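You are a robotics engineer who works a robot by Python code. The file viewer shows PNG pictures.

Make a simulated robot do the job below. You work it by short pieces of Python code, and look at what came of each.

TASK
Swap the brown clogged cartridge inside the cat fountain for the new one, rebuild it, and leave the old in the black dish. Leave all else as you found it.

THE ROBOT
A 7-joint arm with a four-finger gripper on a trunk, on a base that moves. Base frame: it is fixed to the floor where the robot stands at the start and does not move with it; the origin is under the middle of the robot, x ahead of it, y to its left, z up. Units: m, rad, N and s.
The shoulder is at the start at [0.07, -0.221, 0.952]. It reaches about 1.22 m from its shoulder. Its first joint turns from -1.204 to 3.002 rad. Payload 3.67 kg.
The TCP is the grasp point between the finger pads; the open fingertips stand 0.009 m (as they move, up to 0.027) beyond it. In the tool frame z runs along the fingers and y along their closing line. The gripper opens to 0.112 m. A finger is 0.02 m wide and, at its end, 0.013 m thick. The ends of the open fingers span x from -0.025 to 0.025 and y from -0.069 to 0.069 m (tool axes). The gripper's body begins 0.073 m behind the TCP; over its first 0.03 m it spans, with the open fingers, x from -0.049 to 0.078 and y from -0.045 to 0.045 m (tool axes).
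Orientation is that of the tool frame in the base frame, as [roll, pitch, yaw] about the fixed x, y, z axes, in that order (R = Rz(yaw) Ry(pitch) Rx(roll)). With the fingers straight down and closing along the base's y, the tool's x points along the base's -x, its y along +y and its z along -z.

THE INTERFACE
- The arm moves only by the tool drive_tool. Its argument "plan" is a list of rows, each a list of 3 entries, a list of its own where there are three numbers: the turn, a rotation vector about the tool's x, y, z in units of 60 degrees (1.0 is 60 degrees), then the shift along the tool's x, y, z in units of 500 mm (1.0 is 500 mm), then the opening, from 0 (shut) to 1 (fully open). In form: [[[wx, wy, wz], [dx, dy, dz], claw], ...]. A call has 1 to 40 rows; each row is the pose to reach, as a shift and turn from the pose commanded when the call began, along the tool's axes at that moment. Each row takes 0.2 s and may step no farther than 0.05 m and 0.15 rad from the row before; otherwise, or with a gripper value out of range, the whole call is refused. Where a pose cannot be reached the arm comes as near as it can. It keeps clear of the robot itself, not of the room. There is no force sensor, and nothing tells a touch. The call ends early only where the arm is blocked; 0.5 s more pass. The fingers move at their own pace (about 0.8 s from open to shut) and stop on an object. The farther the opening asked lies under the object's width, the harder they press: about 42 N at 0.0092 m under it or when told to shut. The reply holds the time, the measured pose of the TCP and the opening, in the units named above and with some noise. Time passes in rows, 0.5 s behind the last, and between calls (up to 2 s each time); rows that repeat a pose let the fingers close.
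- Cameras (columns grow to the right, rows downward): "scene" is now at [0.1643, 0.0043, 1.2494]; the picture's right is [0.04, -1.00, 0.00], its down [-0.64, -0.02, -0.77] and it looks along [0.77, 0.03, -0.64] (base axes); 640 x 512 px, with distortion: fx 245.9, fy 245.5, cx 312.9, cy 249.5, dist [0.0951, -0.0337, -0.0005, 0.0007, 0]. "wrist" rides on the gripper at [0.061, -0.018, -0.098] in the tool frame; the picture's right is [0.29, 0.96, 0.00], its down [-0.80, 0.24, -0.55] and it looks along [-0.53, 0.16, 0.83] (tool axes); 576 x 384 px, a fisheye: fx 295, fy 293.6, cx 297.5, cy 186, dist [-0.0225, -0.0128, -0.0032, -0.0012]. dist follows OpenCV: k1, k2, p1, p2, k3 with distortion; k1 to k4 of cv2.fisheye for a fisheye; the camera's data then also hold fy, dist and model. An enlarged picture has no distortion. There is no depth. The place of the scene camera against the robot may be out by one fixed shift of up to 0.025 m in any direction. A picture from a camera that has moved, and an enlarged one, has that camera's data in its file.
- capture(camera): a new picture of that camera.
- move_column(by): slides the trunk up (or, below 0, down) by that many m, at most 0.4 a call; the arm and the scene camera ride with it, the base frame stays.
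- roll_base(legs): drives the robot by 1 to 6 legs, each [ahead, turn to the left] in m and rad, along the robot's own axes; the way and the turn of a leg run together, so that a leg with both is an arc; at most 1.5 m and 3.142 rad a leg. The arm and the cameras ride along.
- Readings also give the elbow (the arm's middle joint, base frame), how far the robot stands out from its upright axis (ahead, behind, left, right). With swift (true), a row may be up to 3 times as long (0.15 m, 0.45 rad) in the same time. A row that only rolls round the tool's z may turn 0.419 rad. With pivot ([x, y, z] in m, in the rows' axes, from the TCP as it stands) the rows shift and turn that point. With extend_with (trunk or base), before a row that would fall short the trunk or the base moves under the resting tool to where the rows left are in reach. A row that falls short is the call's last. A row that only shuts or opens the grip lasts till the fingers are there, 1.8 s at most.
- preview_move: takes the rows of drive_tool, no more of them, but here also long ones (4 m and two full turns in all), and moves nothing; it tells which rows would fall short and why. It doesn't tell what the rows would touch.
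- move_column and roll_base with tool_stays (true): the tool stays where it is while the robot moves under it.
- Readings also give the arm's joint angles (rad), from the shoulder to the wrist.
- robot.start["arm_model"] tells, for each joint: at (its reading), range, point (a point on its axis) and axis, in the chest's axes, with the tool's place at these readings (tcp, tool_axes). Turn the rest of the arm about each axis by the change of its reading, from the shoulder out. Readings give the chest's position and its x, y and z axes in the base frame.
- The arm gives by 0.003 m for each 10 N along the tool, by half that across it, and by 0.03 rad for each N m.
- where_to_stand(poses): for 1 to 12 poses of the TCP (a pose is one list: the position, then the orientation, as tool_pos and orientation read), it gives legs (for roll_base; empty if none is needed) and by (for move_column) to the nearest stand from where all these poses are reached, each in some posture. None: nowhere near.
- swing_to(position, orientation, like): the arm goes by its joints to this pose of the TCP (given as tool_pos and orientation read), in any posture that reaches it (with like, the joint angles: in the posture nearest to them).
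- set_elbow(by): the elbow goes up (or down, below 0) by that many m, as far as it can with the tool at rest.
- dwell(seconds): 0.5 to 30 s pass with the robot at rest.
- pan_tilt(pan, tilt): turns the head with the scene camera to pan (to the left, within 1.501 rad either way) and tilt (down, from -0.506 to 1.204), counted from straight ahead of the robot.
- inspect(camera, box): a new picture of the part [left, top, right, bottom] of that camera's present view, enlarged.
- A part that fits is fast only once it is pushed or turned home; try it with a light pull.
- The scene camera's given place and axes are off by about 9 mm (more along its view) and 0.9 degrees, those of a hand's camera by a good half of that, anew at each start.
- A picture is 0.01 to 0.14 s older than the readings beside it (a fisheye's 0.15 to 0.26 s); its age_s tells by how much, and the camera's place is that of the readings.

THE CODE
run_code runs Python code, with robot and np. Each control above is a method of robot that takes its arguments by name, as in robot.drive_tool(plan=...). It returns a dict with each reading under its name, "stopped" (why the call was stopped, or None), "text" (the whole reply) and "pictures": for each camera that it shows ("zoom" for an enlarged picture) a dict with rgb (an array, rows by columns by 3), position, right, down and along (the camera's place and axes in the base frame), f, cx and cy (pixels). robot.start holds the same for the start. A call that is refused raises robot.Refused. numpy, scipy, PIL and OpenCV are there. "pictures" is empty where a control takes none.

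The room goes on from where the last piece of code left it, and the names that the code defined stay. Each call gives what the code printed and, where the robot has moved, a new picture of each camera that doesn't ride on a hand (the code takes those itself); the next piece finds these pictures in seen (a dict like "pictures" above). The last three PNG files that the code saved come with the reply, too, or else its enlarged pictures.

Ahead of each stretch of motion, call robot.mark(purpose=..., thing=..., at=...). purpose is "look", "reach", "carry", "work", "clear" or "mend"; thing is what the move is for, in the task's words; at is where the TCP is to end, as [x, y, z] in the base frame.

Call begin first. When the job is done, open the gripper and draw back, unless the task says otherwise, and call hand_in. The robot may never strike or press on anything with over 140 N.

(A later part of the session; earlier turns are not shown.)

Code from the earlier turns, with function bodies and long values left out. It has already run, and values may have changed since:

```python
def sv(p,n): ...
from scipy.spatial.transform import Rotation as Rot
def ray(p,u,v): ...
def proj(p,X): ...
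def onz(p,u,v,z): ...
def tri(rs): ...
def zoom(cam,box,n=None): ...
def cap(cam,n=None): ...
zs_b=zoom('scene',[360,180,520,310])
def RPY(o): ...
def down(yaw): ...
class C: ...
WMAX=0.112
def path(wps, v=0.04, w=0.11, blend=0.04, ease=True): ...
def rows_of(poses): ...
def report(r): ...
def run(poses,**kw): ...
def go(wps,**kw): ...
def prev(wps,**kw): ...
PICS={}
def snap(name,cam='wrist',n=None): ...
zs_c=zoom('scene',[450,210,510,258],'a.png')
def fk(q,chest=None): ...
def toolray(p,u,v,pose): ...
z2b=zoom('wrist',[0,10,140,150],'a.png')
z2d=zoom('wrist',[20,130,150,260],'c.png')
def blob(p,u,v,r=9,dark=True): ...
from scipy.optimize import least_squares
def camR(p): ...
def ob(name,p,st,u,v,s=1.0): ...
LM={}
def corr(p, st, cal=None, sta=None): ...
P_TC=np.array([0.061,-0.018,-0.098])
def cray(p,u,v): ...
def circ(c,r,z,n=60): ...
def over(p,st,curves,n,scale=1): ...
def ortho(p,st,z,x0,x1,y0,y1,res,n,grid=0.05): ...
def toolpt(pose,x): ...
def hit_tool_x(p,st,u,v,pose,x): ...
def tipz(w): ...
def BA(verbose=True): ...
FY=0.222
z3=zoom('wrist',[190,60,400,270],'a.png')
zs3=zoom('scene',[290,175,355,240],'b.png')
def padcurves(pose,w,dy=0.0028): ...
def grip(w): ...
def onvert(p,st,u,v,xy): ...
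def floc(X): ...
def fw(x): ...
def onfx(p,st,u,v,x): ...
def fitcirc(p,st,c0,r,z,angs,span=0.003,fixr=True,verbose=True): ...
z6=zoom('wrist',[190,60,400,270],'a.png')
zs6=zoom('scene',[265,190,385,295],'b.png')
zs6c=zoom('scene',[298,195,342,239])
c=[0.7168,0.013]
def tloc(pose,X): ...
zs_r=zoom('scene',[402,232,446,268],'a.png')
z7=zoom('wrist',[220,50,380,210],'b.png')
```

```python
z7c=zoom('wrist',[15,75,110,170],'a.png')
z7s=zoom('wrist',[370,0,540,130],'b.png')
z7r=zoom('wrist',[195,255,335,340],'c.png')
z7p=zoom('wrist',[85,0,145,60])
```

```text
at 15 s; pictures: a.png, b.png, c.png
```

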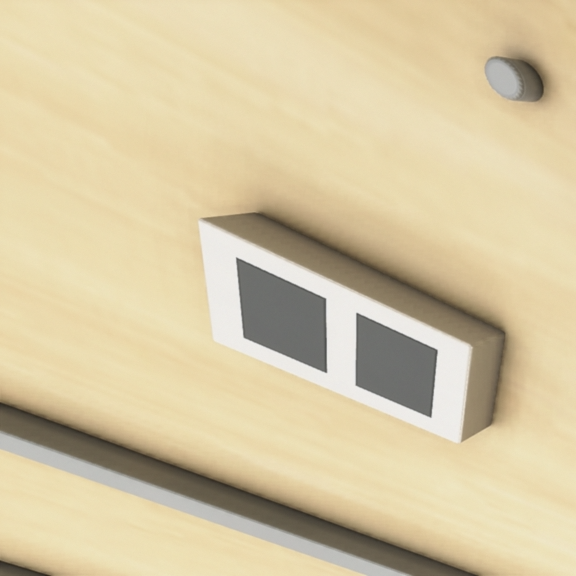

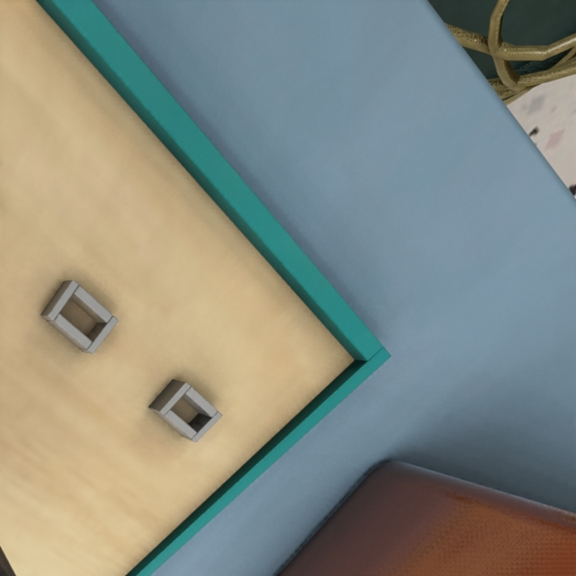

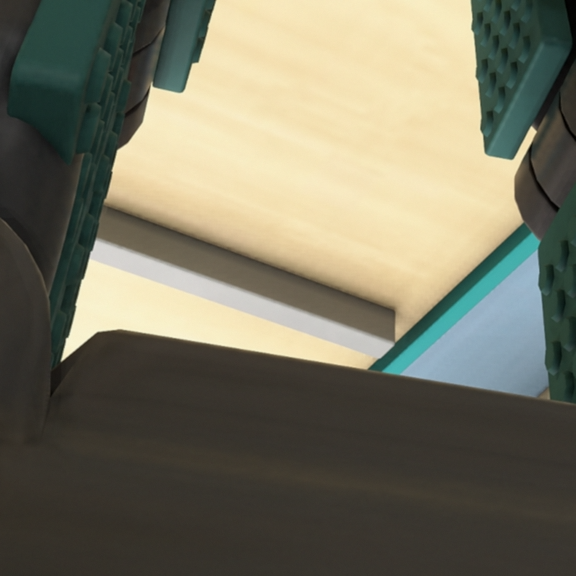

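```python
ob('ring',z7,'W7',292,286,1.5); ob('ring',zs_r,'S',308,243,2)
ob('pin',z7c,'W7',503,77,1.5)
ob('slot2',z7s,'W7',82,317,2); ob('slot1',z7s,'W7',191,412,2)
ob('cNL',z7c,'W7',472,346,1.5); ob('cFL',z7c,'W7',460,443,1.5)
for n,a,b in [('cNR',(479,258),(199,219)),('cFR',(414,179),(214,340)),('cNLb',(209,290),(504,331)),('cNRb',(457,300),(258,212)),
              ('k1',(213,181),(431,417)),('k2',(251,235),(437,350)),('k3',(329,238),(357,313)),('k4',(438,242),(236,258)),('k5',(360,239),(326,298)),('k6',(318,185),(327,373))]:
    ob(n,zs_c,'S',*a,1.5); ob(n,z7c,'W7',*b,1.5)
ob('railN',z7r,'W7',395,343,2); ob('railN',zs_b,'S',77,123,2); ob('railN',z2d,'W2',440,253,3)
ob('railNb',z7r,'W7',394,309,2); ob('railNb',zs_b,'S',77,133,2)
ob('brd',z7s,'W7',391,354,2); ob('brd',zs_b,'S',113,412,2); ob('brd',z2b,'W2',488,311,2.5)
BA()
for n in ['ring','pin','cNL','cFL','cNR','cFR','cNLb','cNRb','railN','railNb','brd','lidNL','lidNR','lidFL']: print(n,LM[n])
fitcirc(z7,'W7',LM['ring'],0.0105,LM['ring'][2],np.arange(100,300,10),0.001,fixr=False)
print(onvert(z7,'W7',293,230,LM['ring']+[-0.0103,-0.002,0]))
```

```text
wrist [ 0.0107  0.0092  0.003   0.0014 -0.003  -0.003 ] sd [0.0044 0.0025 0.0019 0.0004 0.001  0.0029] 
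cam in tool [ 0.0653 -0.0178 -0.0988] 
scene [ 0.01   -0.0041  0.0097 -0.0038 -0.001   0.0259] 
pad [ 0.0242  0.0056  0.0027  0.0456 -0.001 ]
rms 0.36576431245938457 bad []
pad res [1.3 1.6 2.7 2.1 1.3 2.5 1.  1.7 1.7 1.4 1.3 1.  1.2 1.6]
{'S': [0.1, -0.1, -0.0, 0.0, 0.0, -0.0], 'W0': [-0.6, -0.1, 0.0, -0.0, -0.1, 0.1], 'W1': [0.1, 0.1, 0.0, -0.1, 0.0, 0.0], 'W2': [1.0, 0.1, 0.5, 0.3, 0.3, -0.4], 'W7': [-0.1, -0.0, -0.5, -0.1, -0.2, 0.3]}
ring [ 0.7651 -0.2899  0.767 ]
pin [ 0.7587 -0.4509  0.7665]
cNL [ 0.839  -0.4497  0.7732]
cFL [ 0.8807 -0.4518  0.7725]
cNR [ 0.8367 -0.5202  0.7722]
cFR [ 0.8789 -0.5229  0.7712]
cNLb [ 0.8388 -0.4498  0.7581]
cNRb [ 0.8356 -0.5194  0.7578]
railN [ 0.9793 -0.183   0.7682]
railNb [ 0.9783 -0.1841  0.7576]
brd [ 0.6209 -0.151   0.7652]
lidNL [0.5964 0.0904 0.859 ]
lidNR [ 0.6423 -0.1063  0.8573]
lidFL [0.7911 0.1342 0.8595]
[ 0.766  -0.2896  0.0107] res 7e-05
[ 0.7566 -0.2944  0.7597]
at 15 s; pictures: none, as the robot has not moved
```

```python
CAP_REST=np.array([0.7657,-0.2892,0.7908])
robot.mark(purpose='carry',thing='yellow cap of the cat fountain',at=list(CAP_REST))
go([(CAP_REST+[0,0,0.02],None,None),(CAP_REST,None,None)],v=[0.025,0.008])
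snap('W8'); z8=zoom('wrist',[190,80,400,290]); zs8=zoom('scene',[400,220,450,270],'a.png')
robot.mark(purpose='clear',thing='yellow cap of the cat fountain',at=list(CAP_REST+[0,0,0.05]))
grip(0.046)
snap('W9'); z9=zoom('wrist',[190,80,400,290],'b.png'); zs9=zoom('scene',[400,220,450,270],'c.png')
```

```text
t 16.2 pos [0.7649, -0.2894, 0.7945] err mm [-0.8 -0.2  3.7] rot err [-0.001 -0.     0.002] w 0.0333 stop None elbow [0.4096, -0.6104, 1.0102] q [1.758, 0.918, 1.419, 1.738, 1.684, 1.552, -2.552]
t 16.8 pos [0.7654, -0.289, 0.7921] err mm [-0.3  0.2  1.3] rot err [-0.    -0.001  0.002] w 0.0456 stop None elbow [0.4096, -0.6104, 1.0102] q [1.758, 0.918, 1.419, 1.74, 1.682, 1.55, -2.55]
at 17 s; pictures: scene, a.png, b.png, c.png
```

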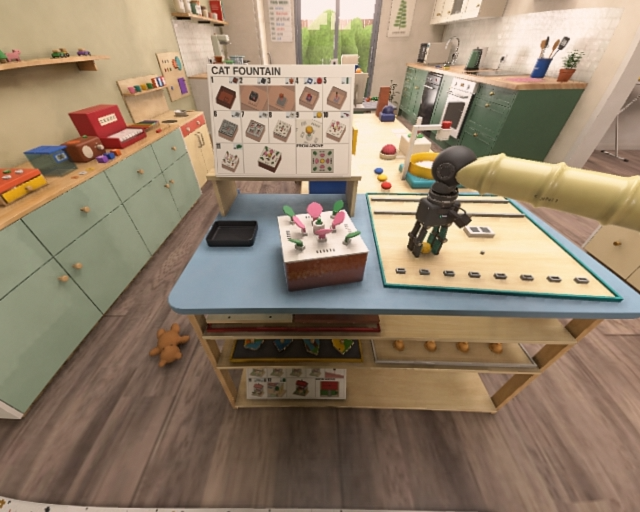

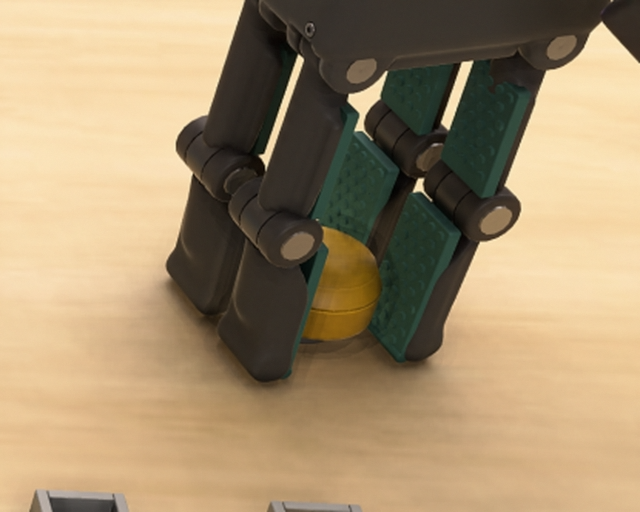

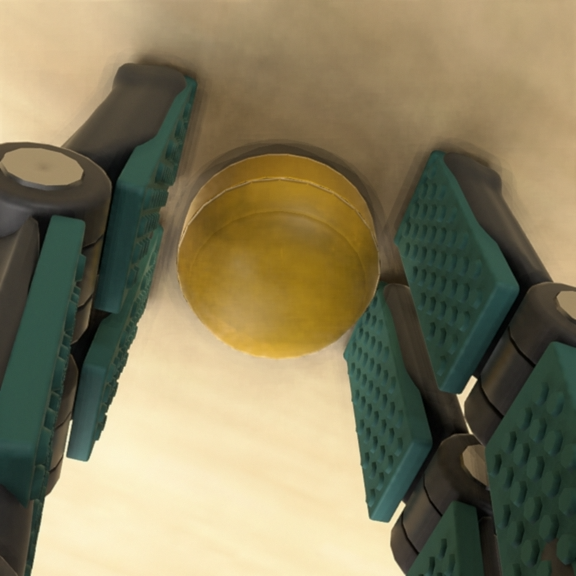

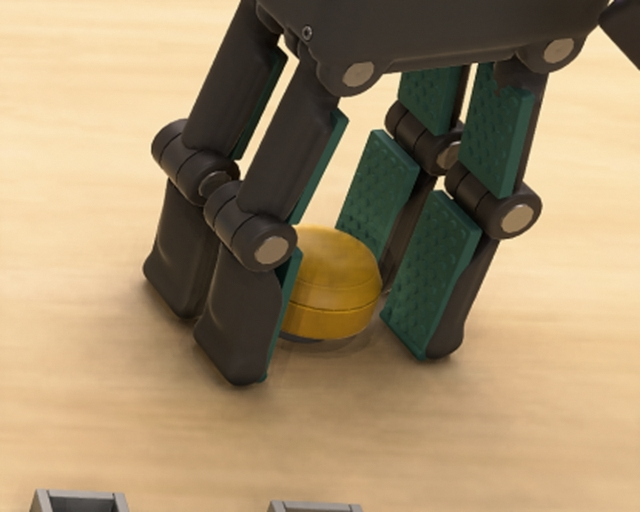

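```python
robot.mark(purpose='reach',thing='lid of the cat fountain',at=[0.7175,0.0142,0.904])
go([(CAP_REST+[0,0,0.035],None,None),([0.760,-0.27,0.99],None,0.042/WMAX),([0.7175,0.0142,0.995],None,0.039/WMAX),([0.7175,0.0142,0.945],None,None)],v=[0.025,0.045,0.045,0.025],blend=0.05)
snap('W10'); z10=zoom('wrist',[190,50,400,260],'a.png'); zs10=zoom('scene',[295,190,345,240],'b.png')
print(PICS['W10']['position']-C.R.apply(P_TC))
fitcirc(z10,'W10',[0.7175,0.0142],0.015,0.889,np.arange(0,360,10),0.0025,fixr=False)
fitcirc(z10,'W10',[0.7175,0.0142],0.015,0.8595,np.arange(150,250,5),0.002)
```

```text
t 20.5 pos [0.7173, 0.0141, 0.9437] err mm [-0.2 -0.1 -1.3] rot err [ 0.002 -0.003 -0.002] w 0.0384 stop None elbow [0.5225, -0.4232, 1.1094] q [1.911, 0.469, 1.525, 1.691, 1.885, 1.639, -2.135]
[0.719  0.0145 0.9431]
[0.7174 0.015  0.0149] res 0.00022
[0.7177 0.0149 0.015 ] res 0.00028
at 20 s; pictures: scene, a.png, b.png
```

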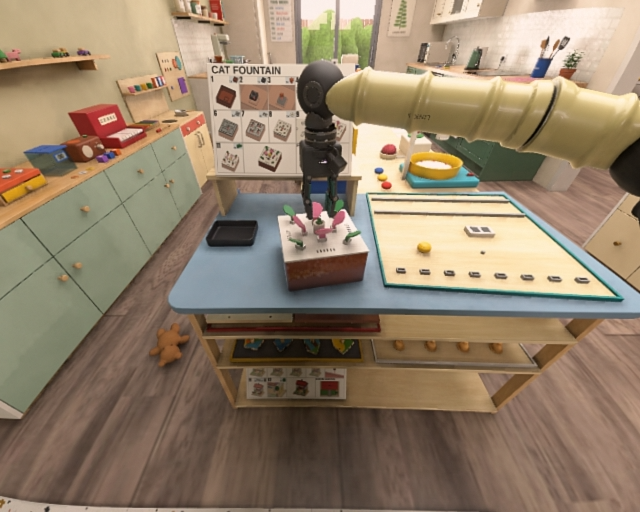

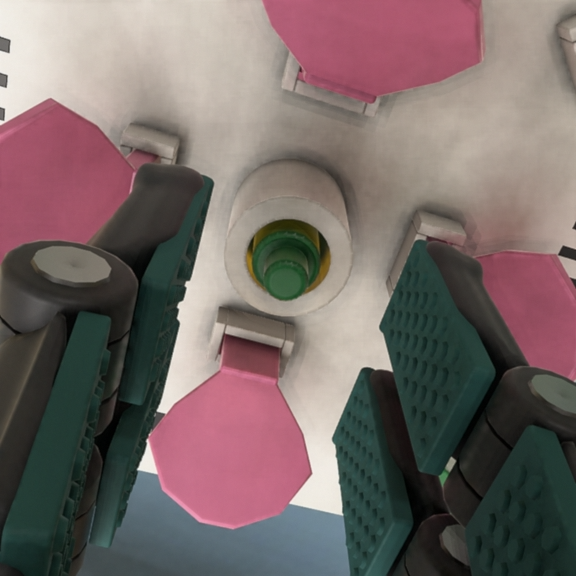

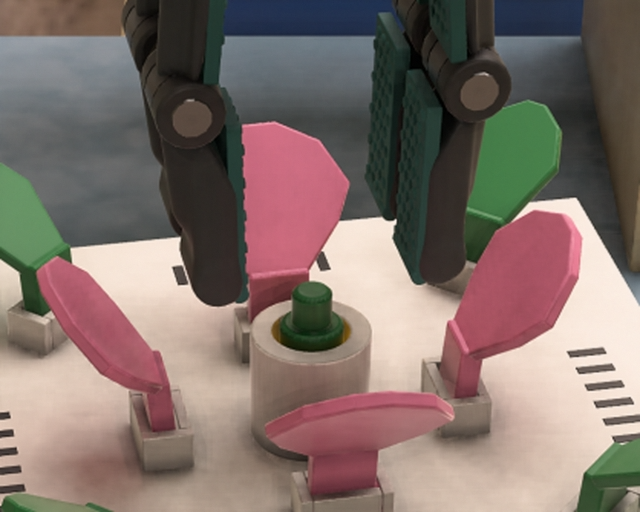

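```python
LID_HOME=np.array([0.7167,0.0146,0.9045])
go([(LID_HOME,None,None)],v=0.015)
grip(0.016)
snap('W11'); z11=zoom('wrist',[190,80,400,290],'a.png'); zs11=zoom('scene',[265,190,385,295])
robot.mark(purpose='carry',thing='lid of the cat fountain',at=[1.025,-0.31,0.82])
go([(LID_HOME+[0,0,0.018],None,None)],v=0.006)
snap('W12'); z12=zoom('wrist',[190,80,400,290],'b.png'); zs12=zoom('scene',[265,190,385,295],'c.png')
```

```text
t 21.8 pos [0.7166, 0.0139, 0.9042] err mm [-0.1 -0.7 -0.3] rot err [ 0.004 -0.002 -0.002] w 0.0384 stop None elbow [0.5279, -0.427, 1.0915] q [1.876, 0.478, 1.497, 1.723, 1.848, 1.595, -2.124]
t 22.3 pos [0.7176, 0.0145, 0.9046] err mm [ 0.9 -0.1  0.1] rot err [ 0.004 -0.002 -0.002] w 0.0261 stop None elbow [0.5279, -0.427, 1.0915] q [1.876, 0.476, 1.497, 1.721, 1.848, 1.595, -2.124]
t 24.0 pos [0.7172, 0.0137, 0.9216] err mm [ 0.5 -0.9 -0.9] rot err [ 0.004 -0.002 -0.002] w 0.0261 stop None elbow [0.526, -0.4275, 1.0941] q [1.885, 0.475, 1.52, 1.709, 1.861, 1.621, -2.126]
at 24 s; pictures: scene, a.png, b.png, c.png
```

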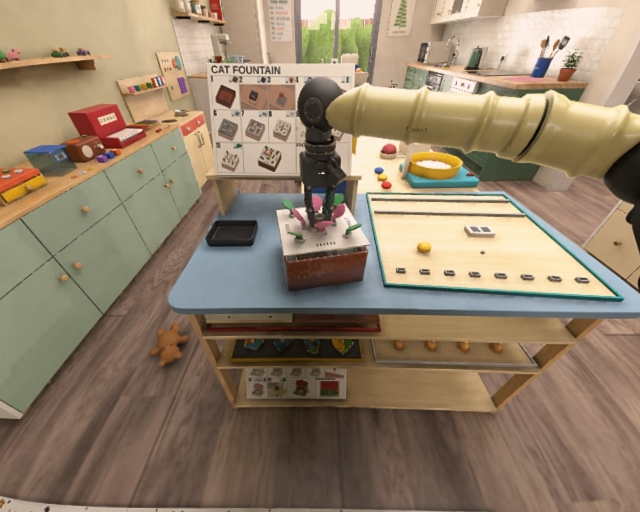

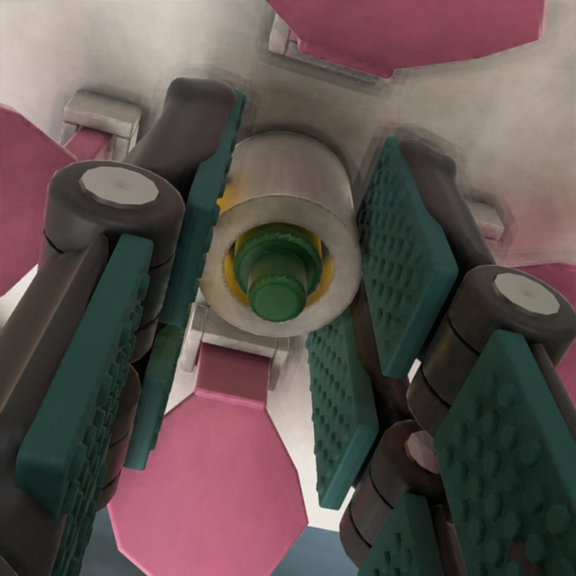

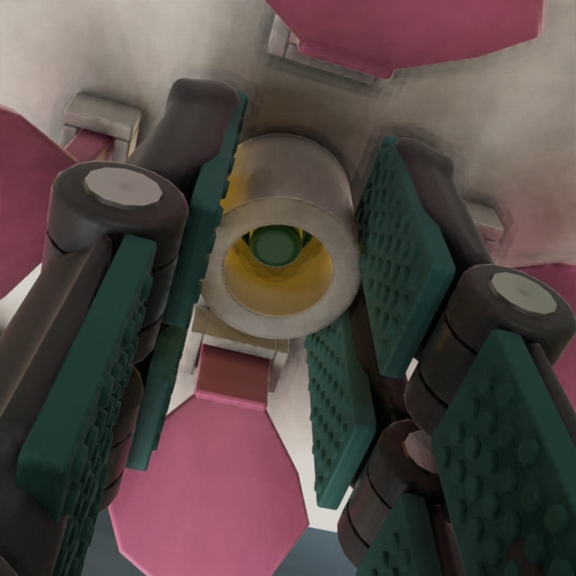

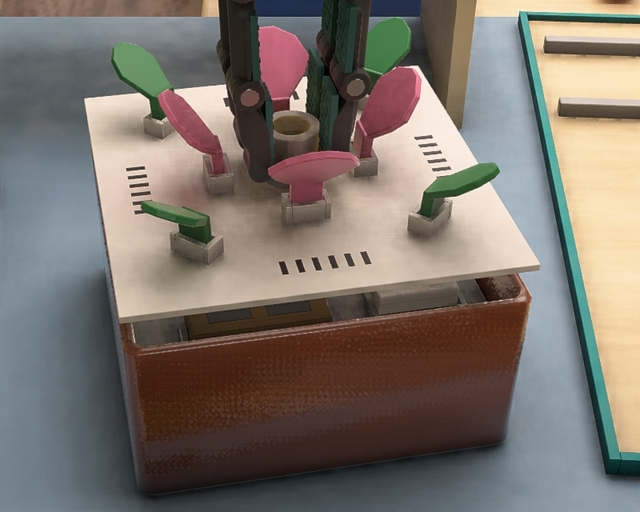

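```python
wp=[(LID_HOME+[0,0,0.06],None,None),(LID_HOME+[0,0,0.115],None,None),([0.78,-0.32,1.01],down(0.02),None),([1.029,-0.32,0.93],down(-0.037),None),([1.029,-0.32,0.845],None,None)]
prev(wp+[([1.029,-0.32,0.815],None,None)])
go(wp,v=[0.015,0.03,0.04,0.04,0.025],blend=0.035)
snap('W13'); z13=zoom('wrist',[190,80,400,290]); zs13=zoom('scene',[360,150,480,250],'a.png'); zs13f=zoom('scene',[270,200,380,295],'b.png'); sv(PICS['W13'],'c.png')
```

```text
every row is in reach
t 29.5 pos [1.0274, -0.3207, 0.8438] err mm [-1.6 -0.7 -1.2] rot err [-0.001  0.001 -0.002] w 0.0261 stop None elbow [0.5527, -0.3966, 1.0306] q [1.742, 0.417, 1.365, 0.67, 1.772, 1.613, -2.861]
at 29 s; pictures: scene, a.png, b.png, c.png
```

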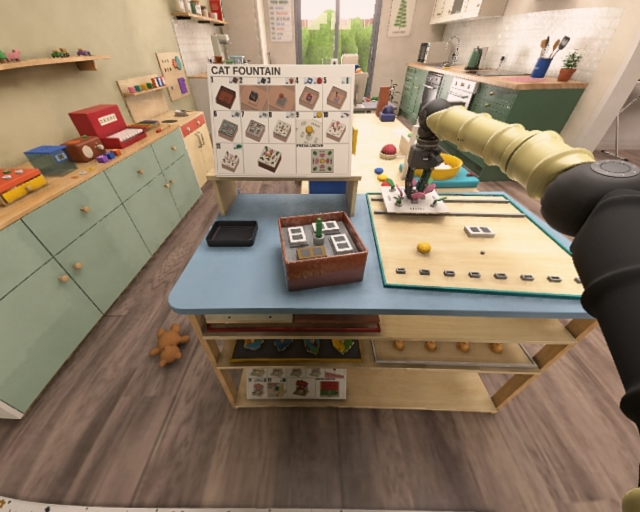

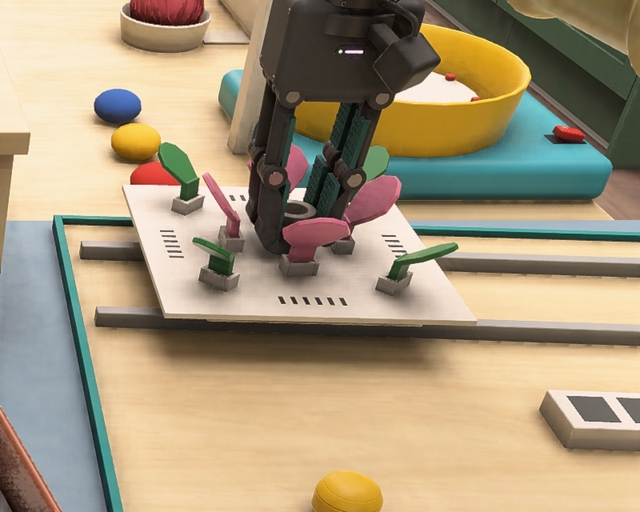

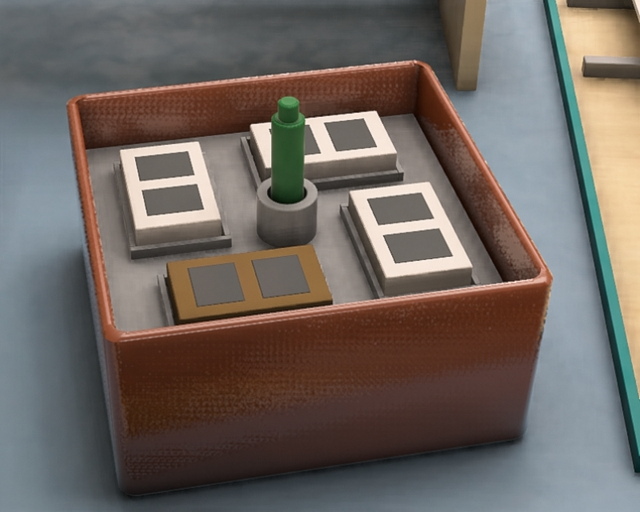

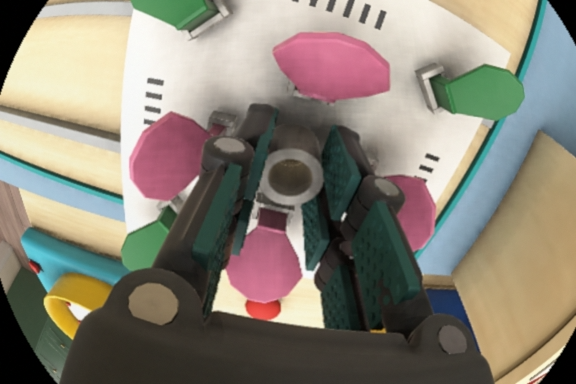

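```python
zs13b=zoom('scene',[385,195,455,235],'a.png')
def lidpose(p,st,pts,pose):
    # pts: dict corner->uv ; fit tilt/yaw about the gripped collar
    loc={'NL':[-0.1005,0.1005,0],'NR':[-0.1005,-0.1005,0],'FL':[0.1005,0.1005,0],'FR':[0.1005,-0.1005,0]}
    q=corr(p,st)
    def f(x):
        R=Rot.from_rotvec(x[:3]); return np.concatenate([(proj(q,x[3:]+R.apply(loc[k]))[0]-uv) for k,uv in pts.items()]+[(x[3:]-pose)/0.002,x[:2]/0.05])
    S=least_squares(f,np.r_[0,0,0,pose]); print(S.x,S.fun.round(1)); return S.x
lidpose(zs13,'S',{'NL':(164,316),'NR':(476,321),'FL':(123,185)},np.array([1.028,-0.3205,0.844-0.0455]))
print(onz(corr(zs13,'S'),96,310,0.7682),onz(corr(zs13,'S'),80,245,0.7682),onz(corr(zs13,'S'),600,326,0.7682),onz(corr(zs13,'S'),600,260,0.7682))
```

```text
[-0.0123  0.0024 -0.038   1.0284 -0.32    0.7951] [-0.7 -0.1  1.1  0.1 -0.4 -0.4  0.2  0.3 -1.7 -0.2  0. ]
[ 0.9829 -0.1831  0.7682] [ 1.0804 -0.186   0.7682] [ 0.9668 -0.5253  0.7682] [ 1.0618 -0.5682  0.7682]
at 29 s; pictures: a.png
```

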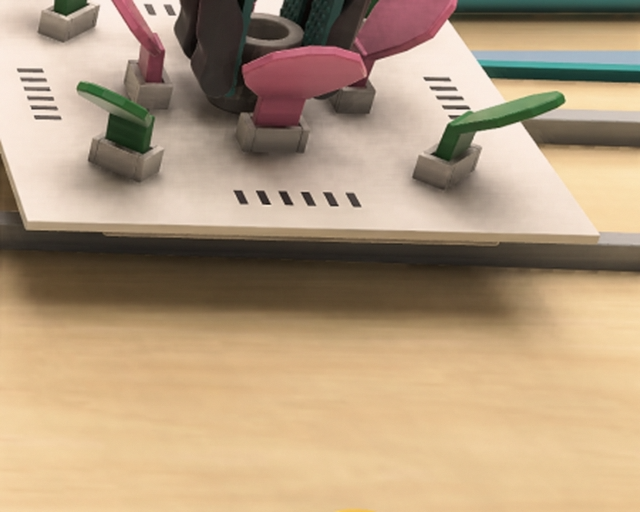

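```python
LID_REST=np.array([1.029,-0.32,0.8235])
robot.mark(purpose='carry',thing='lid of the cat fountain',at=list(LID_REST))
go([(LID_REST,None,None)],v=0.007)
snap('W14'); z14=zoom('wrist',[190,80,400,290]); zs14=zoom('scene',[360,150,480,250]); zs14b=zoom('scene',[380,195,460,235],'a.png')
print(PICS['W14']['position']-C.R.apply(P_TC), PICS['W13']['position']-C.R.apply(P_TC))
```

```text
t 30.8 pos [1.029, -0.3203, 0.8264] err mm [ 0.  -0.3  2.9] rot err [ 0.001 -0.    -0.006] w 0.0261 stop None elbow [0.5576, -0.4022, 1.0195] q [1.726, 0.421, 1.367, 0.674, 1.772, 1.593, -2.859]
[ 1.0288 -0.3195  0.8275] [ 1.0288 -0.3207  0.8439]
at 31 s; pictures: scene, a.png
```

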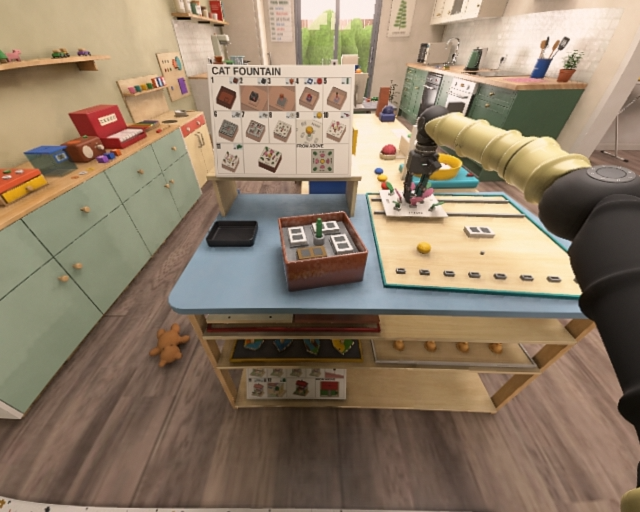

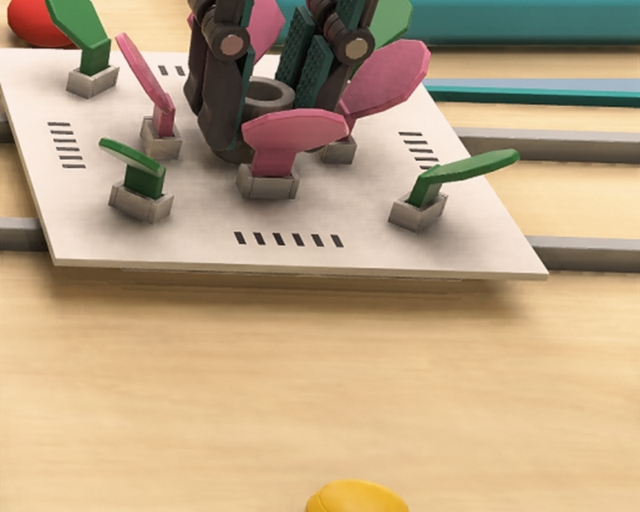

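```python
def fitrect(views,x0,L=0.0705,W=0.042,free=False):
    # corners order NL,FL,FR,NR ; long side along local y
    def pts(x):
        l,w=(x[4],x[5]) if free else (L,W)
        return x[:3]+Rot.from_euler('z',x[3]).apply([[-w/2,l/2,0],[w/2,l/2,0],[w/2,-l/2,0],[-w/2,-l/2,0]])
    def f(x):
        P=pts(x); r=[]
        for p,st,uv in views:
            pp=proj(corr(p,st),P)
            for a,b in zip(pp,uv):
                if b is not None: r+=list(a-b)
        return np.array(r)
    S=least_squares(f,list(x0)+([L,W] if free else [])); print(S.x,'res',S.fun.round(1)); return S.x
fitrect([(zs_c,'S',[(229,248),(174,170),(414,179),(479,258)]),(z7c,'W7',[(472,346),(460,443),(214,340),(199,219)])],[0.858,-0.486,0.772,-0.035],free=True)
b=fitrect([(zs13f,'S',[(176,320),(166,263),(320,245),(333,301)])],[0.66,0.03,0.845,0.22]); print(floc(b[:3]))
zs14f=zoom('scene',[285,228,345,276],'a.png')
```

```text
[ 0.8589 -0.4863  0.7721 -0.0421  0.0701  0.0412] res [-1.2  0.9 -0.9 -0.2  0.3 -1.2  0.2 -0.4 -0.7 -0.6 -0.8 -1.1 -0.2 -0.5
  0.6  0.2]
[0.6452 0.0311 0.8495 0.1867] res [ 0.3  0.3  0.7 -2.4 -2.9 -0.   1.8  2. ]
[-0.0654  0.0335  0.8495]
at 31 s; pictures: a.png
```

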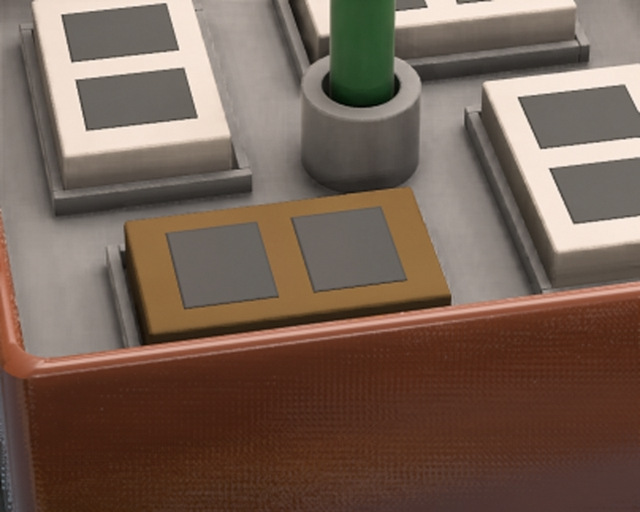

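```python
robot.mark(purpose='clear',thing='lid of the cat fountain',at=[1.029,-0.32,0.90])
run([(LID_REST+[0,0,0.003],C.R,0.039/WMAX)]*2)
snap('W15'); z15=zoom('wrist',[190,80,400,290]); zs15=zoom('scene',[360,150,480,250])
robot.mark(purpose='reach',thing='brown clogged cartridge',at=[0.654,0.030,0.862])
go([([1.029,-0.32,0.875],None,None),([1.02,-0.32,0.94],None,None),([0.82,-0.25,0.98],down(0.08),0.06/WMAX),([0.66,0.025,0.985],down(FY),0.082/WMAX),([0.655,0.030,0.935],None,None)],v=[0.02,0.04,0.045,0.045,0.03],blend=0.05)
snap('W16',n='a.png'); z16=zoom('wrist',[200,40,400,240],'b.png'); zs16=zoom('scene',[270,190,380,285],'c.png')
```

```text
t 31.6 pos [1.0284, -0.3211, 0.8267] err mm [-0.6 -1.1  0.2] rot err [ 0.001 -0.    -0.006] w 0.0395 stop None elbow [0.5548, -0.4013, 1.0188] q [1.724, 0.422, 1.365, 0.679, 1.772, 1.592, -2.857]
t 36.0 pos [0.6542, 0.0309, 0.934] err mm [-0.8  0.9 -1. ] rot err [-0.003  0.001 -0.001] w 0.0825 stop None elbow [0.5144, -0.4264, 1.1328] q [1.969, 0.476, 1.477, 1.836, 1.936, 1.571, -2.019]
at 36 s; pictures: scene, a.png, b.png, c.png
```

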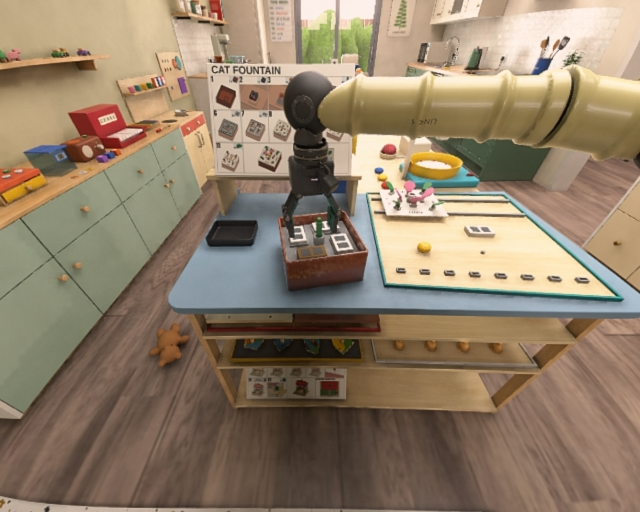

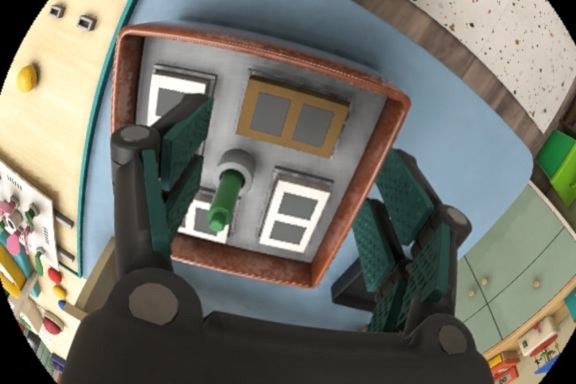

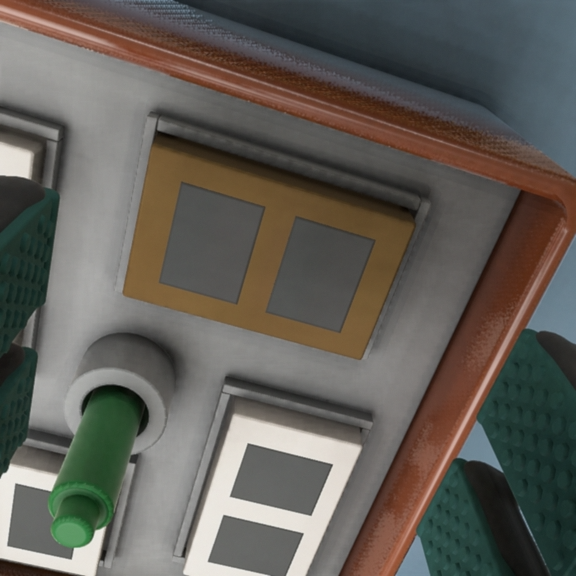

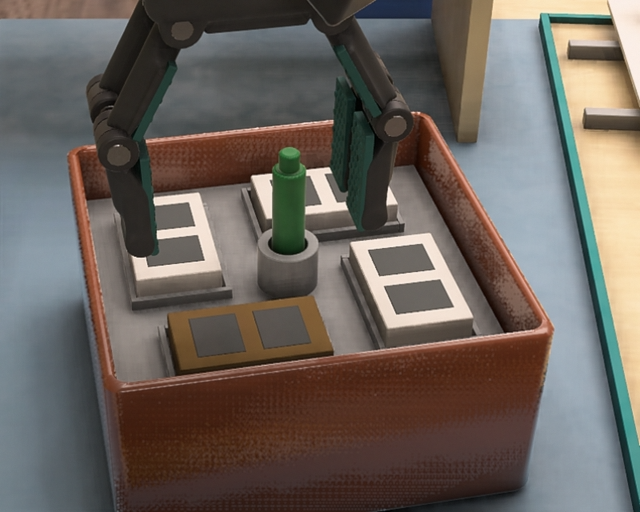

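```python
P16=[('bA_NR',(406,281),(181,182)),('bA_NL',(313,292),(265,207)),('bA_FL',(290,218),(237,304)),('bA_FR',(383,207),(160,285)),('bB_NR',(279,297),(296,217)),('bB_NL',(184,308),(375,240)),('bB_FL',(166,233),(340,332)),('bB_FR',(258,222),(266,313)),
('wNR',(197,118),(248,444)),('wNL',(87,130),(333,464)),('wFL',(76,79),(308,514)),('wFR',(186,68),(230,496)),('pkNR',(252,175),(225,377)),('pkNL',(55,198),(373,414))]
for n,a,b in P16: ob(n,zs14f,'S',*a,1.5); ob(n,z16,'W16',*b,1.2)
ob('spig',zs13f,'S',289,101,1.5); ob('spig',z16,'W16',72,531,2)
BA()
for n in [a[0] for a in P16]+['spig']: print(n,LM[n],floc(LM[n]))
z16b=zoom('wrist',[225,60,365,170],'a.png')
print(PICS['W16']['position']-C.R.apply(P_TC))
```

```text
wrist [ 0.0104  0.0098  0.0033  0.0013 -0.003  -0.003 ] sd [0.0043 0.0023 0.0019 0.0004 0.001  0.0029] 
cam in tool [ 0.0654 -0.0179 -0.0988] 
scene [ 0.0095 -0.0035  0.0094 -0.0043 -0.0012  0.0261] 
pad [ 0.0242  0.0056  0.0027  0.0456 -0.001 ]
rms 0.5439830305413337 bad []
pad res [1.3 1.7 2.7 2.1 1.3 2.5 1.  1.7 1.7 1.4 1.3 1.  1.1 1.5]
{'S': [0.1, -0.1, -0.0, 0.0, 0.0, -0.0], 'W0': [-0.6, -0.0, 0.0, -0.1, -0.1, 0.1], 'W1': [0.2, 0.2, 0.0, -0.2, 0.1, -0.0], 'W16': [0.0, -0.1, -0.1, 0.0, -0.2, 0.0], 'W2': [1.0, 0.0, 0.5, 0.3, 0.4, -0.4], 'W7': [-0.1, -0.0, -0.5, -0.1, -0.2, 0.3]}
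bA_NR [0.6508 0.0035 0.8386] [-0.066   0.0054  0.8386]
bA_NL [0.6457 0.0253 0.8391] [-0.0662  0.0277  0.8391]
bA_FL [0.6738 0.0317 0.8383] [-0.0374  0.0278  0.8383]
bA_FR [0.6795 0.0098 0.8377] [-0.0367  0.0052  0.8377]
bB_NR [0.644  0.0334 0.839 ] [-0.0661  0.0361  0.839 ]
bB_NL [0.6389 0.055  0.8396] [-0.0663  0.0582  0.8396]
bB_FL [0.6667 0.0613 0.8392] [-0.0379  0.0582  0.8392]
bB_FR [0.6721 0.0397 0.8385] [-0.0373  0.036   0.8385]
wNR [0.7153 0.057  0.8371] [0.0087 0.0434 0.8371]
wNL [0.7079 0.0843 0.8386] [0.0074 0.0716 0.8386]
wFL [0.7313 0.0891 0.837 ] [0.0313 0.0712 0.837 ]
wFR [0.7366 0.0614 0.8375] [0.0304 0.043  0.8375]
pkNR [0.7011 0.0418 0.8298] [-0.0085  0.0317  0.8298]
pkNL [0.6901 0.0902 0.8301] [-0.0086  0.0813  0.8301]
spig [0.7219 0.0145 0.8967] [0.0058 0.0004 0.8967]
[0.6557 0.0312 0.9334]
at 36 s; pictures: a.png
```

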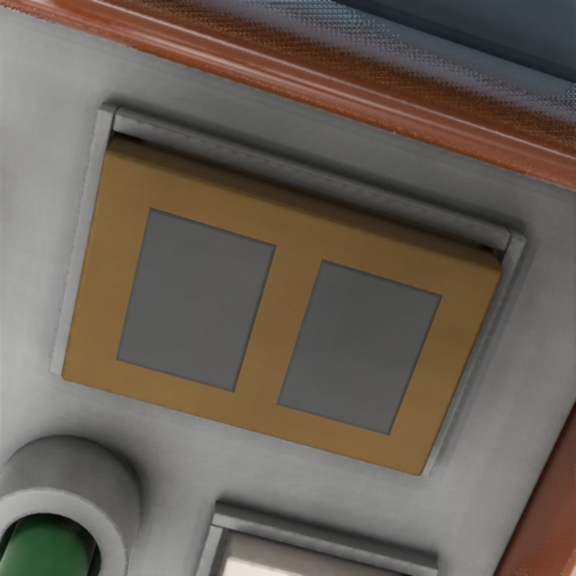

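```python
for a,b in [('k1','k2'),('k2','k3'),('k2','k4'),('k5','k4'),('k5','k6'),('k3','k5')]: print(a,b,np.linalg.norm(LM[a]-LM[b]))
print('brown',np.linalg.norm(LM['bA_NR']-LM['bB_NL']),np.linalg.norm(LM['bA_FR']-LM['bB_FL']),np.linalg.norm(LM['bA_NR']-LM['bA_FR']),np.linalg.norm(LM['bB_NL']-LM['bB_FL']))
q=corr(z16,'W16')
for z in (0.897,0.901,0.905): print(z,onz(q,72,531,z),onz(corr(zs13f,'S'),289,101,z))
z16t=zoom('wrist',[190,135,280,245],'a.png')
c=[0.7175,0.014]
over(z16t,'W16',[circ(c,0.005,0.901),circ(c,0.008,0.890),circ(c,0.015,0.849),circ(c,0.015,0.827)],'b.png')
zs16t=zoom('scene',[297,212,341,252])
over(zs16t,'S',[circ(c,0.005,0.901),circ(c,0.008,0.890),circ(c,0.015,0.849),circ(c,0.015,0.827)],'c.png')
```

```text
k1 k2 0.02743281625376227
k2 k3 0.021849847261087057
k2 k4 0.05248395907151135
k5 k4 0.02248797258498549
k5 k6 0.028869417593339403
k3 k5 0.008191100458744523
brown 0.052863432689958335 0.05302692097312557 0.02935865270819665 0.02848259838045073
0.897 [0.7216 0.0143 0.897 ] [0.7215 0.0147 0.897 ]
0.901 [0.7178 0.0138 0.901 ] [0.7151 0.0146 0.901 ]
0.905 [0.7141 0.0134 0.905 ] [0.7088 0.0145 0.905 ]
at 36 s; pictures: a.png, b.png, c.png
```

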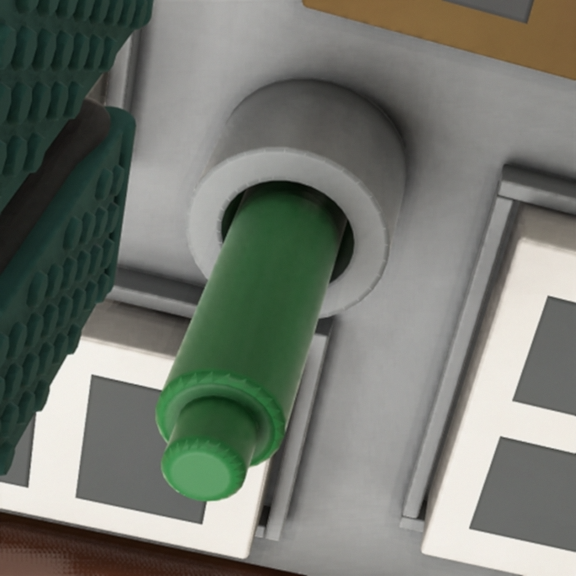

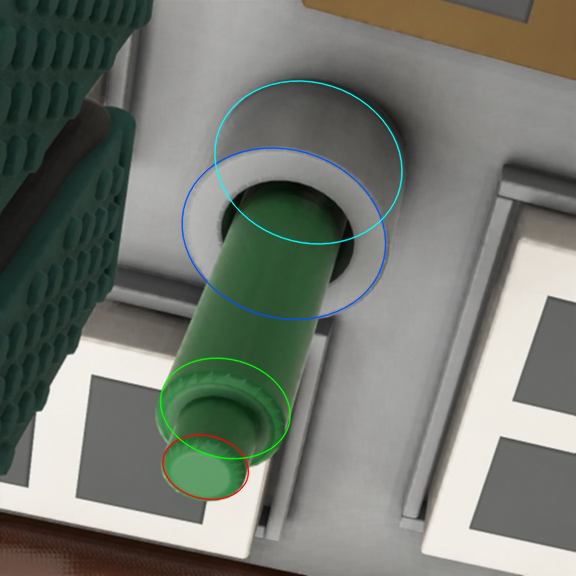

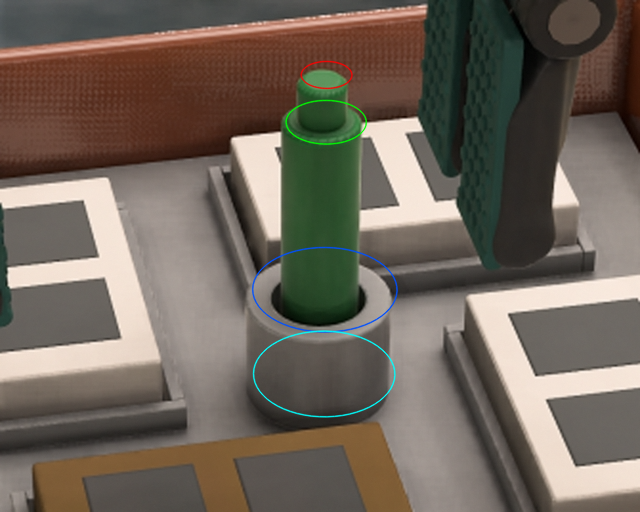

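```python
Wn=np.array([onz(q,*b,0.841) for n,a,b in P16[:8]]); bc=Wn.mean(0)
d=(Wn[5]-Wn[0])+(Wn[6]-Wn[3]); by=np.arctan2(-d[0],d[1]); print(bc,by,floc(bc))
CY=by
OLD=np.array([bc[0]-0.0004,bc[1]-0.0004,0.8605])
robot.mark(purpose='reach',thing='brown clogged cartridge',at=list(OLD))
go([(OLD+[0,0,0.035],down(CY),0.080/WMAX),(OLD,None,None)],v=[0.025,0.012])
snap('W17'); z17=zoom('wrist',[170,60,420,310],'a.png'); zs17=zoom('scene',[275,215,355,280])
grip(0.058)
snap('W18'); z18=zoom('wrist',[170,60,420,310]); zs18=zoom('scene',[275,215,355,280],'b.png')
robot.mark(purpose='carry',thing='brown clogged cartridge',at=[0.825,0.288,0.79])
go([(OLD+[0,0,0.016],None,None)],v=0.005)
snap('W19'); z19=zoom('wrist',[170,60,420,310]); zs19=zoom('scene',[275,215,355,280],'c.png')
```

```text
[0.6582 0.0322 0.841 ] 0.22622328845101145 [-0.0525  0.0317  0.841 ]
t 37.8 pos [0.6587, 0.0329, 0.8593] err mm [ 0.9  1.1 -1.2] rot err [-0.003 -0.001 -0.006] w 0.0803 stop None elbow [0.526, -0.4288, 1.0972] q [1.888, 0.48, 1.431, 1.876, 1.841, 1.499, -1.997]
t 38.3 pos [0.658, 0.0318, 0.8599] err mm [ 0.2 -0.  -0.6] rot err [-0.003  0.001  0.002] w 0.0699 stop None elbow [0.527, -0.4284, 1.0932] q [1.888, 0.48, 1.431, 1.874, 1.841, 1.501, -2.005]
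t 39.8 pos [0.6584, 0.0311, 0.8753] err mm [ 0.6 -0.7 -1.2] rot err [-0.003  0.001  0.002] w 0.0699 stop None elbow [0.5221, -0.4289, 1.1042] q [1.904, 0.48, 1.443, 1.868, 1.862, 1.515, -2.011]
at 40 s; pictures: scene, a.png, b.png, c.png
```

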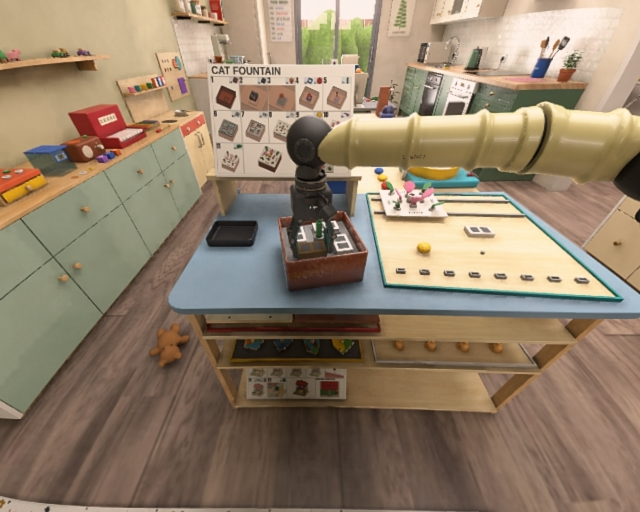

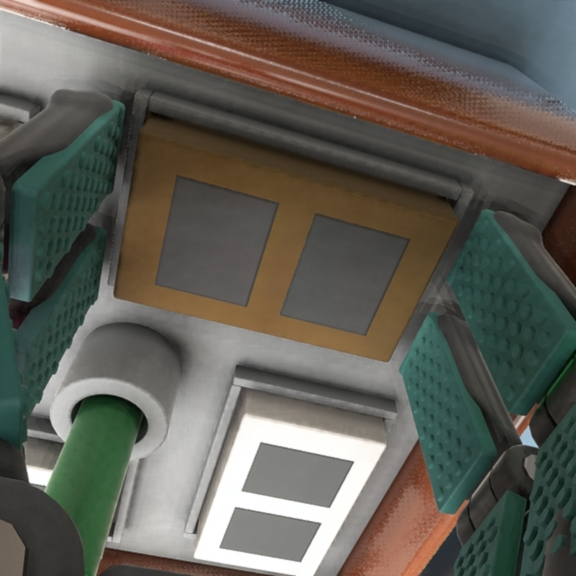

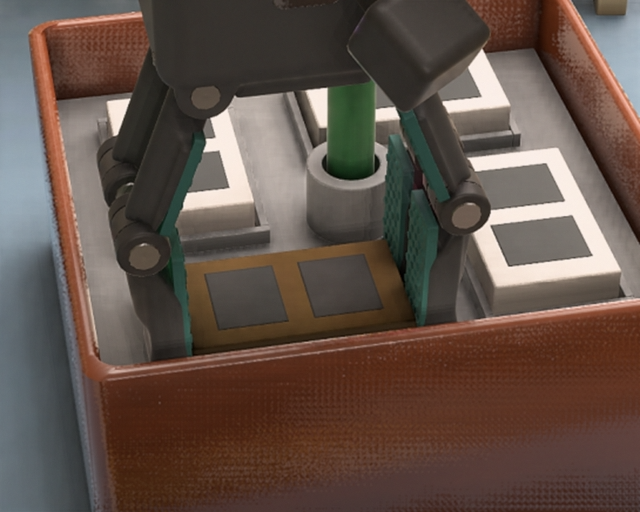

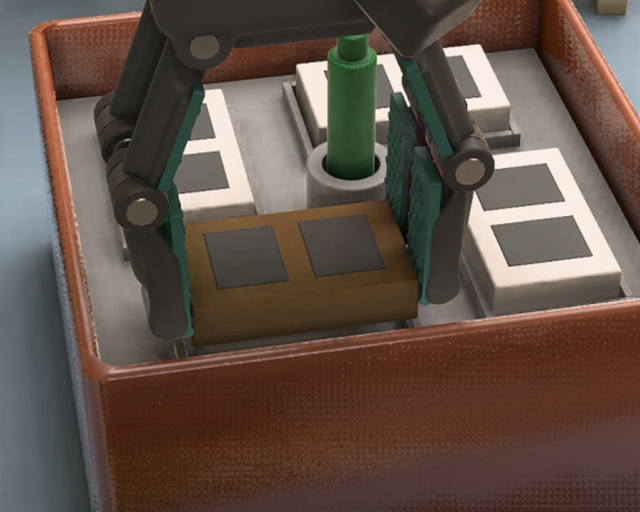

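```python
for n in ['dNL','dNR','dFL','dFR']: print(n,LM[n])
DC=np.mean([LM[n] for n in ['dNL','dNR','dFL','dFR']],0); print(DC)
go([(OLD+[0,0,0.095],None,None),([0.70,0.15,0.96],down(0.15),None),([DC[0],DC[1],0.93],down(0.04),None),([DC[0],DC[1],0.86],None,None)],v=[0.03,0.045,0.045,0.03],blend=0.04)
snap('W20',n='a.png'); z20=zoom('wrist',[160,20,440,300],'b.png'); zs20=zoom('scene',[190,185,290,265],'c.png')
```

```text
dNL [0.7687 0.3517 0.7903]
dNR [0.7787 0.2196 0.7868]
dFL [0.8731 0.3561 0.7873]
dFR [0.8731 0.2239 0.7908]
[0.8234 0.2878 0.7888]
t 43.0 pos [0.8242, 0.2884, 0.8585] err mm [ 0.8  0.6 -1.5] rot err [-0.003  0.004 -0.001] w 0.0699 stop None elbow [0.5688, -0.1184, 1.071] q [1.819, -0.127, 1.403, 0.974, 1.888, 1.552, -2.103]
at 43 s; pictures: scene, a.png, b.png, c.png
```

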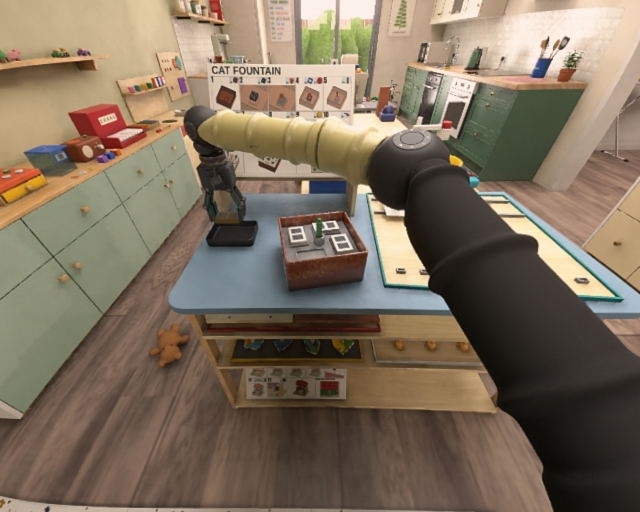

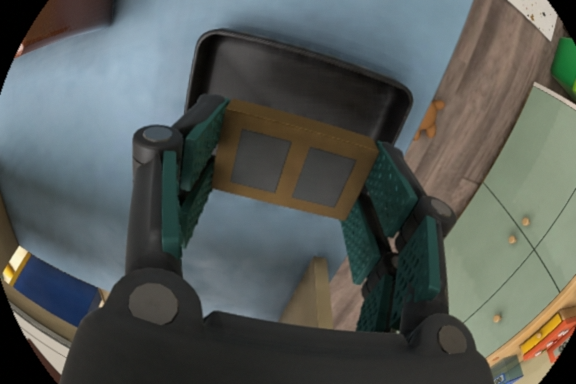

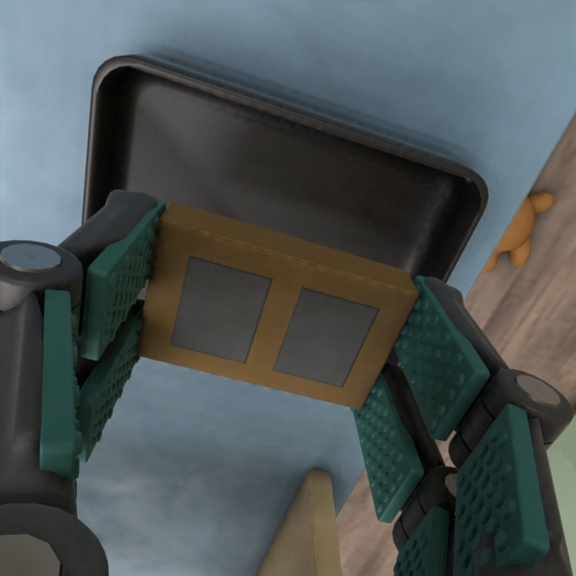

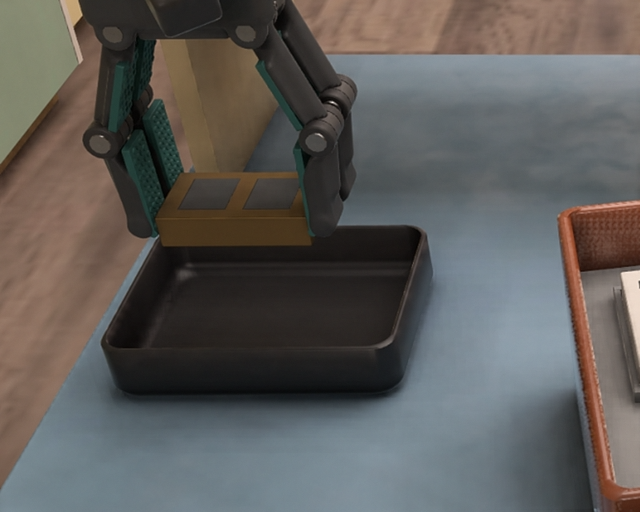

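```python
def rrect(c,yaw,W,L,r,z):
    P=[]
    for sx,sy,a0 in [(1,1,0),(-1,1,90),(-1,-1,180),(1,-1,270)]:
        for a in np.radians(np.linspace(a0,a0+90,6)): P.append([sx*(W/2-r)+r*np.cos(a),sy*(L/2-r)+r*np.sin(a),0])
    P.append(P[0]); return Rot.from_euler('z',yaw).apply(P)+[c[0],c[1],z]
q20=corr(z20,'W20'); qs=corr(zs20,'S')
for a,b in [((99,63),(393,346)),((485,184),(104,346))]: print(tri([ray(q20,*a),ray(qs,*b)]))
for z in (0.785,0.79):
    print(z,[onz(q20,*a,z)[:2] for a in [(90,110),(83,220),(150,60),(450,162),(484,207),(452,272)]])
    print(z,[onz(qs,*a,z)[:2] for a in [(397,330),(425,240),(370,349),(120,350),(104,335),(400,226)]])
cur=[rrect([0.8245,0.2885],0.035,0.104,0.139,0.012,0.788),rrect([0.8245,0.2885],0.035,0.104,0.139,0.012,0.760)]
over(z20,'W20',cur,'a.png'); over(zs20,'S',cur,'b.png')
zs20f=zoom('scene',[280,215,360,279],'c.png')
```

```text
(array([0.7829, 0.2184, 0.7831]), [0.0011, 0.0011])
(array([0.7755, 0.3534, 0.7852]), [0.0024, 0.0024])
0.785 [array([0.7975, 0.2169]), array([0.8348, 0.219 ]), array([0.7774, 0.2326]), array([0.7735, 0.3355]), array([0.7831, 0.355 ]), array([0.8091, 0.3569])]
0.785 [array([0.7922, 0.2192]), array([0.8711, 0.2222]), array([0.7768, 0.2286]), array([0.7735, 0.3476]), array([0.7852, 0.3597]), array([0.8843, 0.2382])]
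0.79 [array([0.7964, 0.2183]), array([0.8327, 0.2204]), array([0.7769, 0.2336]), array([0.7731, 0.3336]), array([0.7824, 0.3525]), array([0.8077, 0.3544])]
0.79 [array([0.7855, 0.2169]), array([0.8635, 0.2198]), array([0.7702, 0.2262]), array([0.7669, 0.3438]), array([0.7785, 0.3558]), array([0.8765, 0.2357])]
at 43 s; pictures: a.png, b.png, c.png
```

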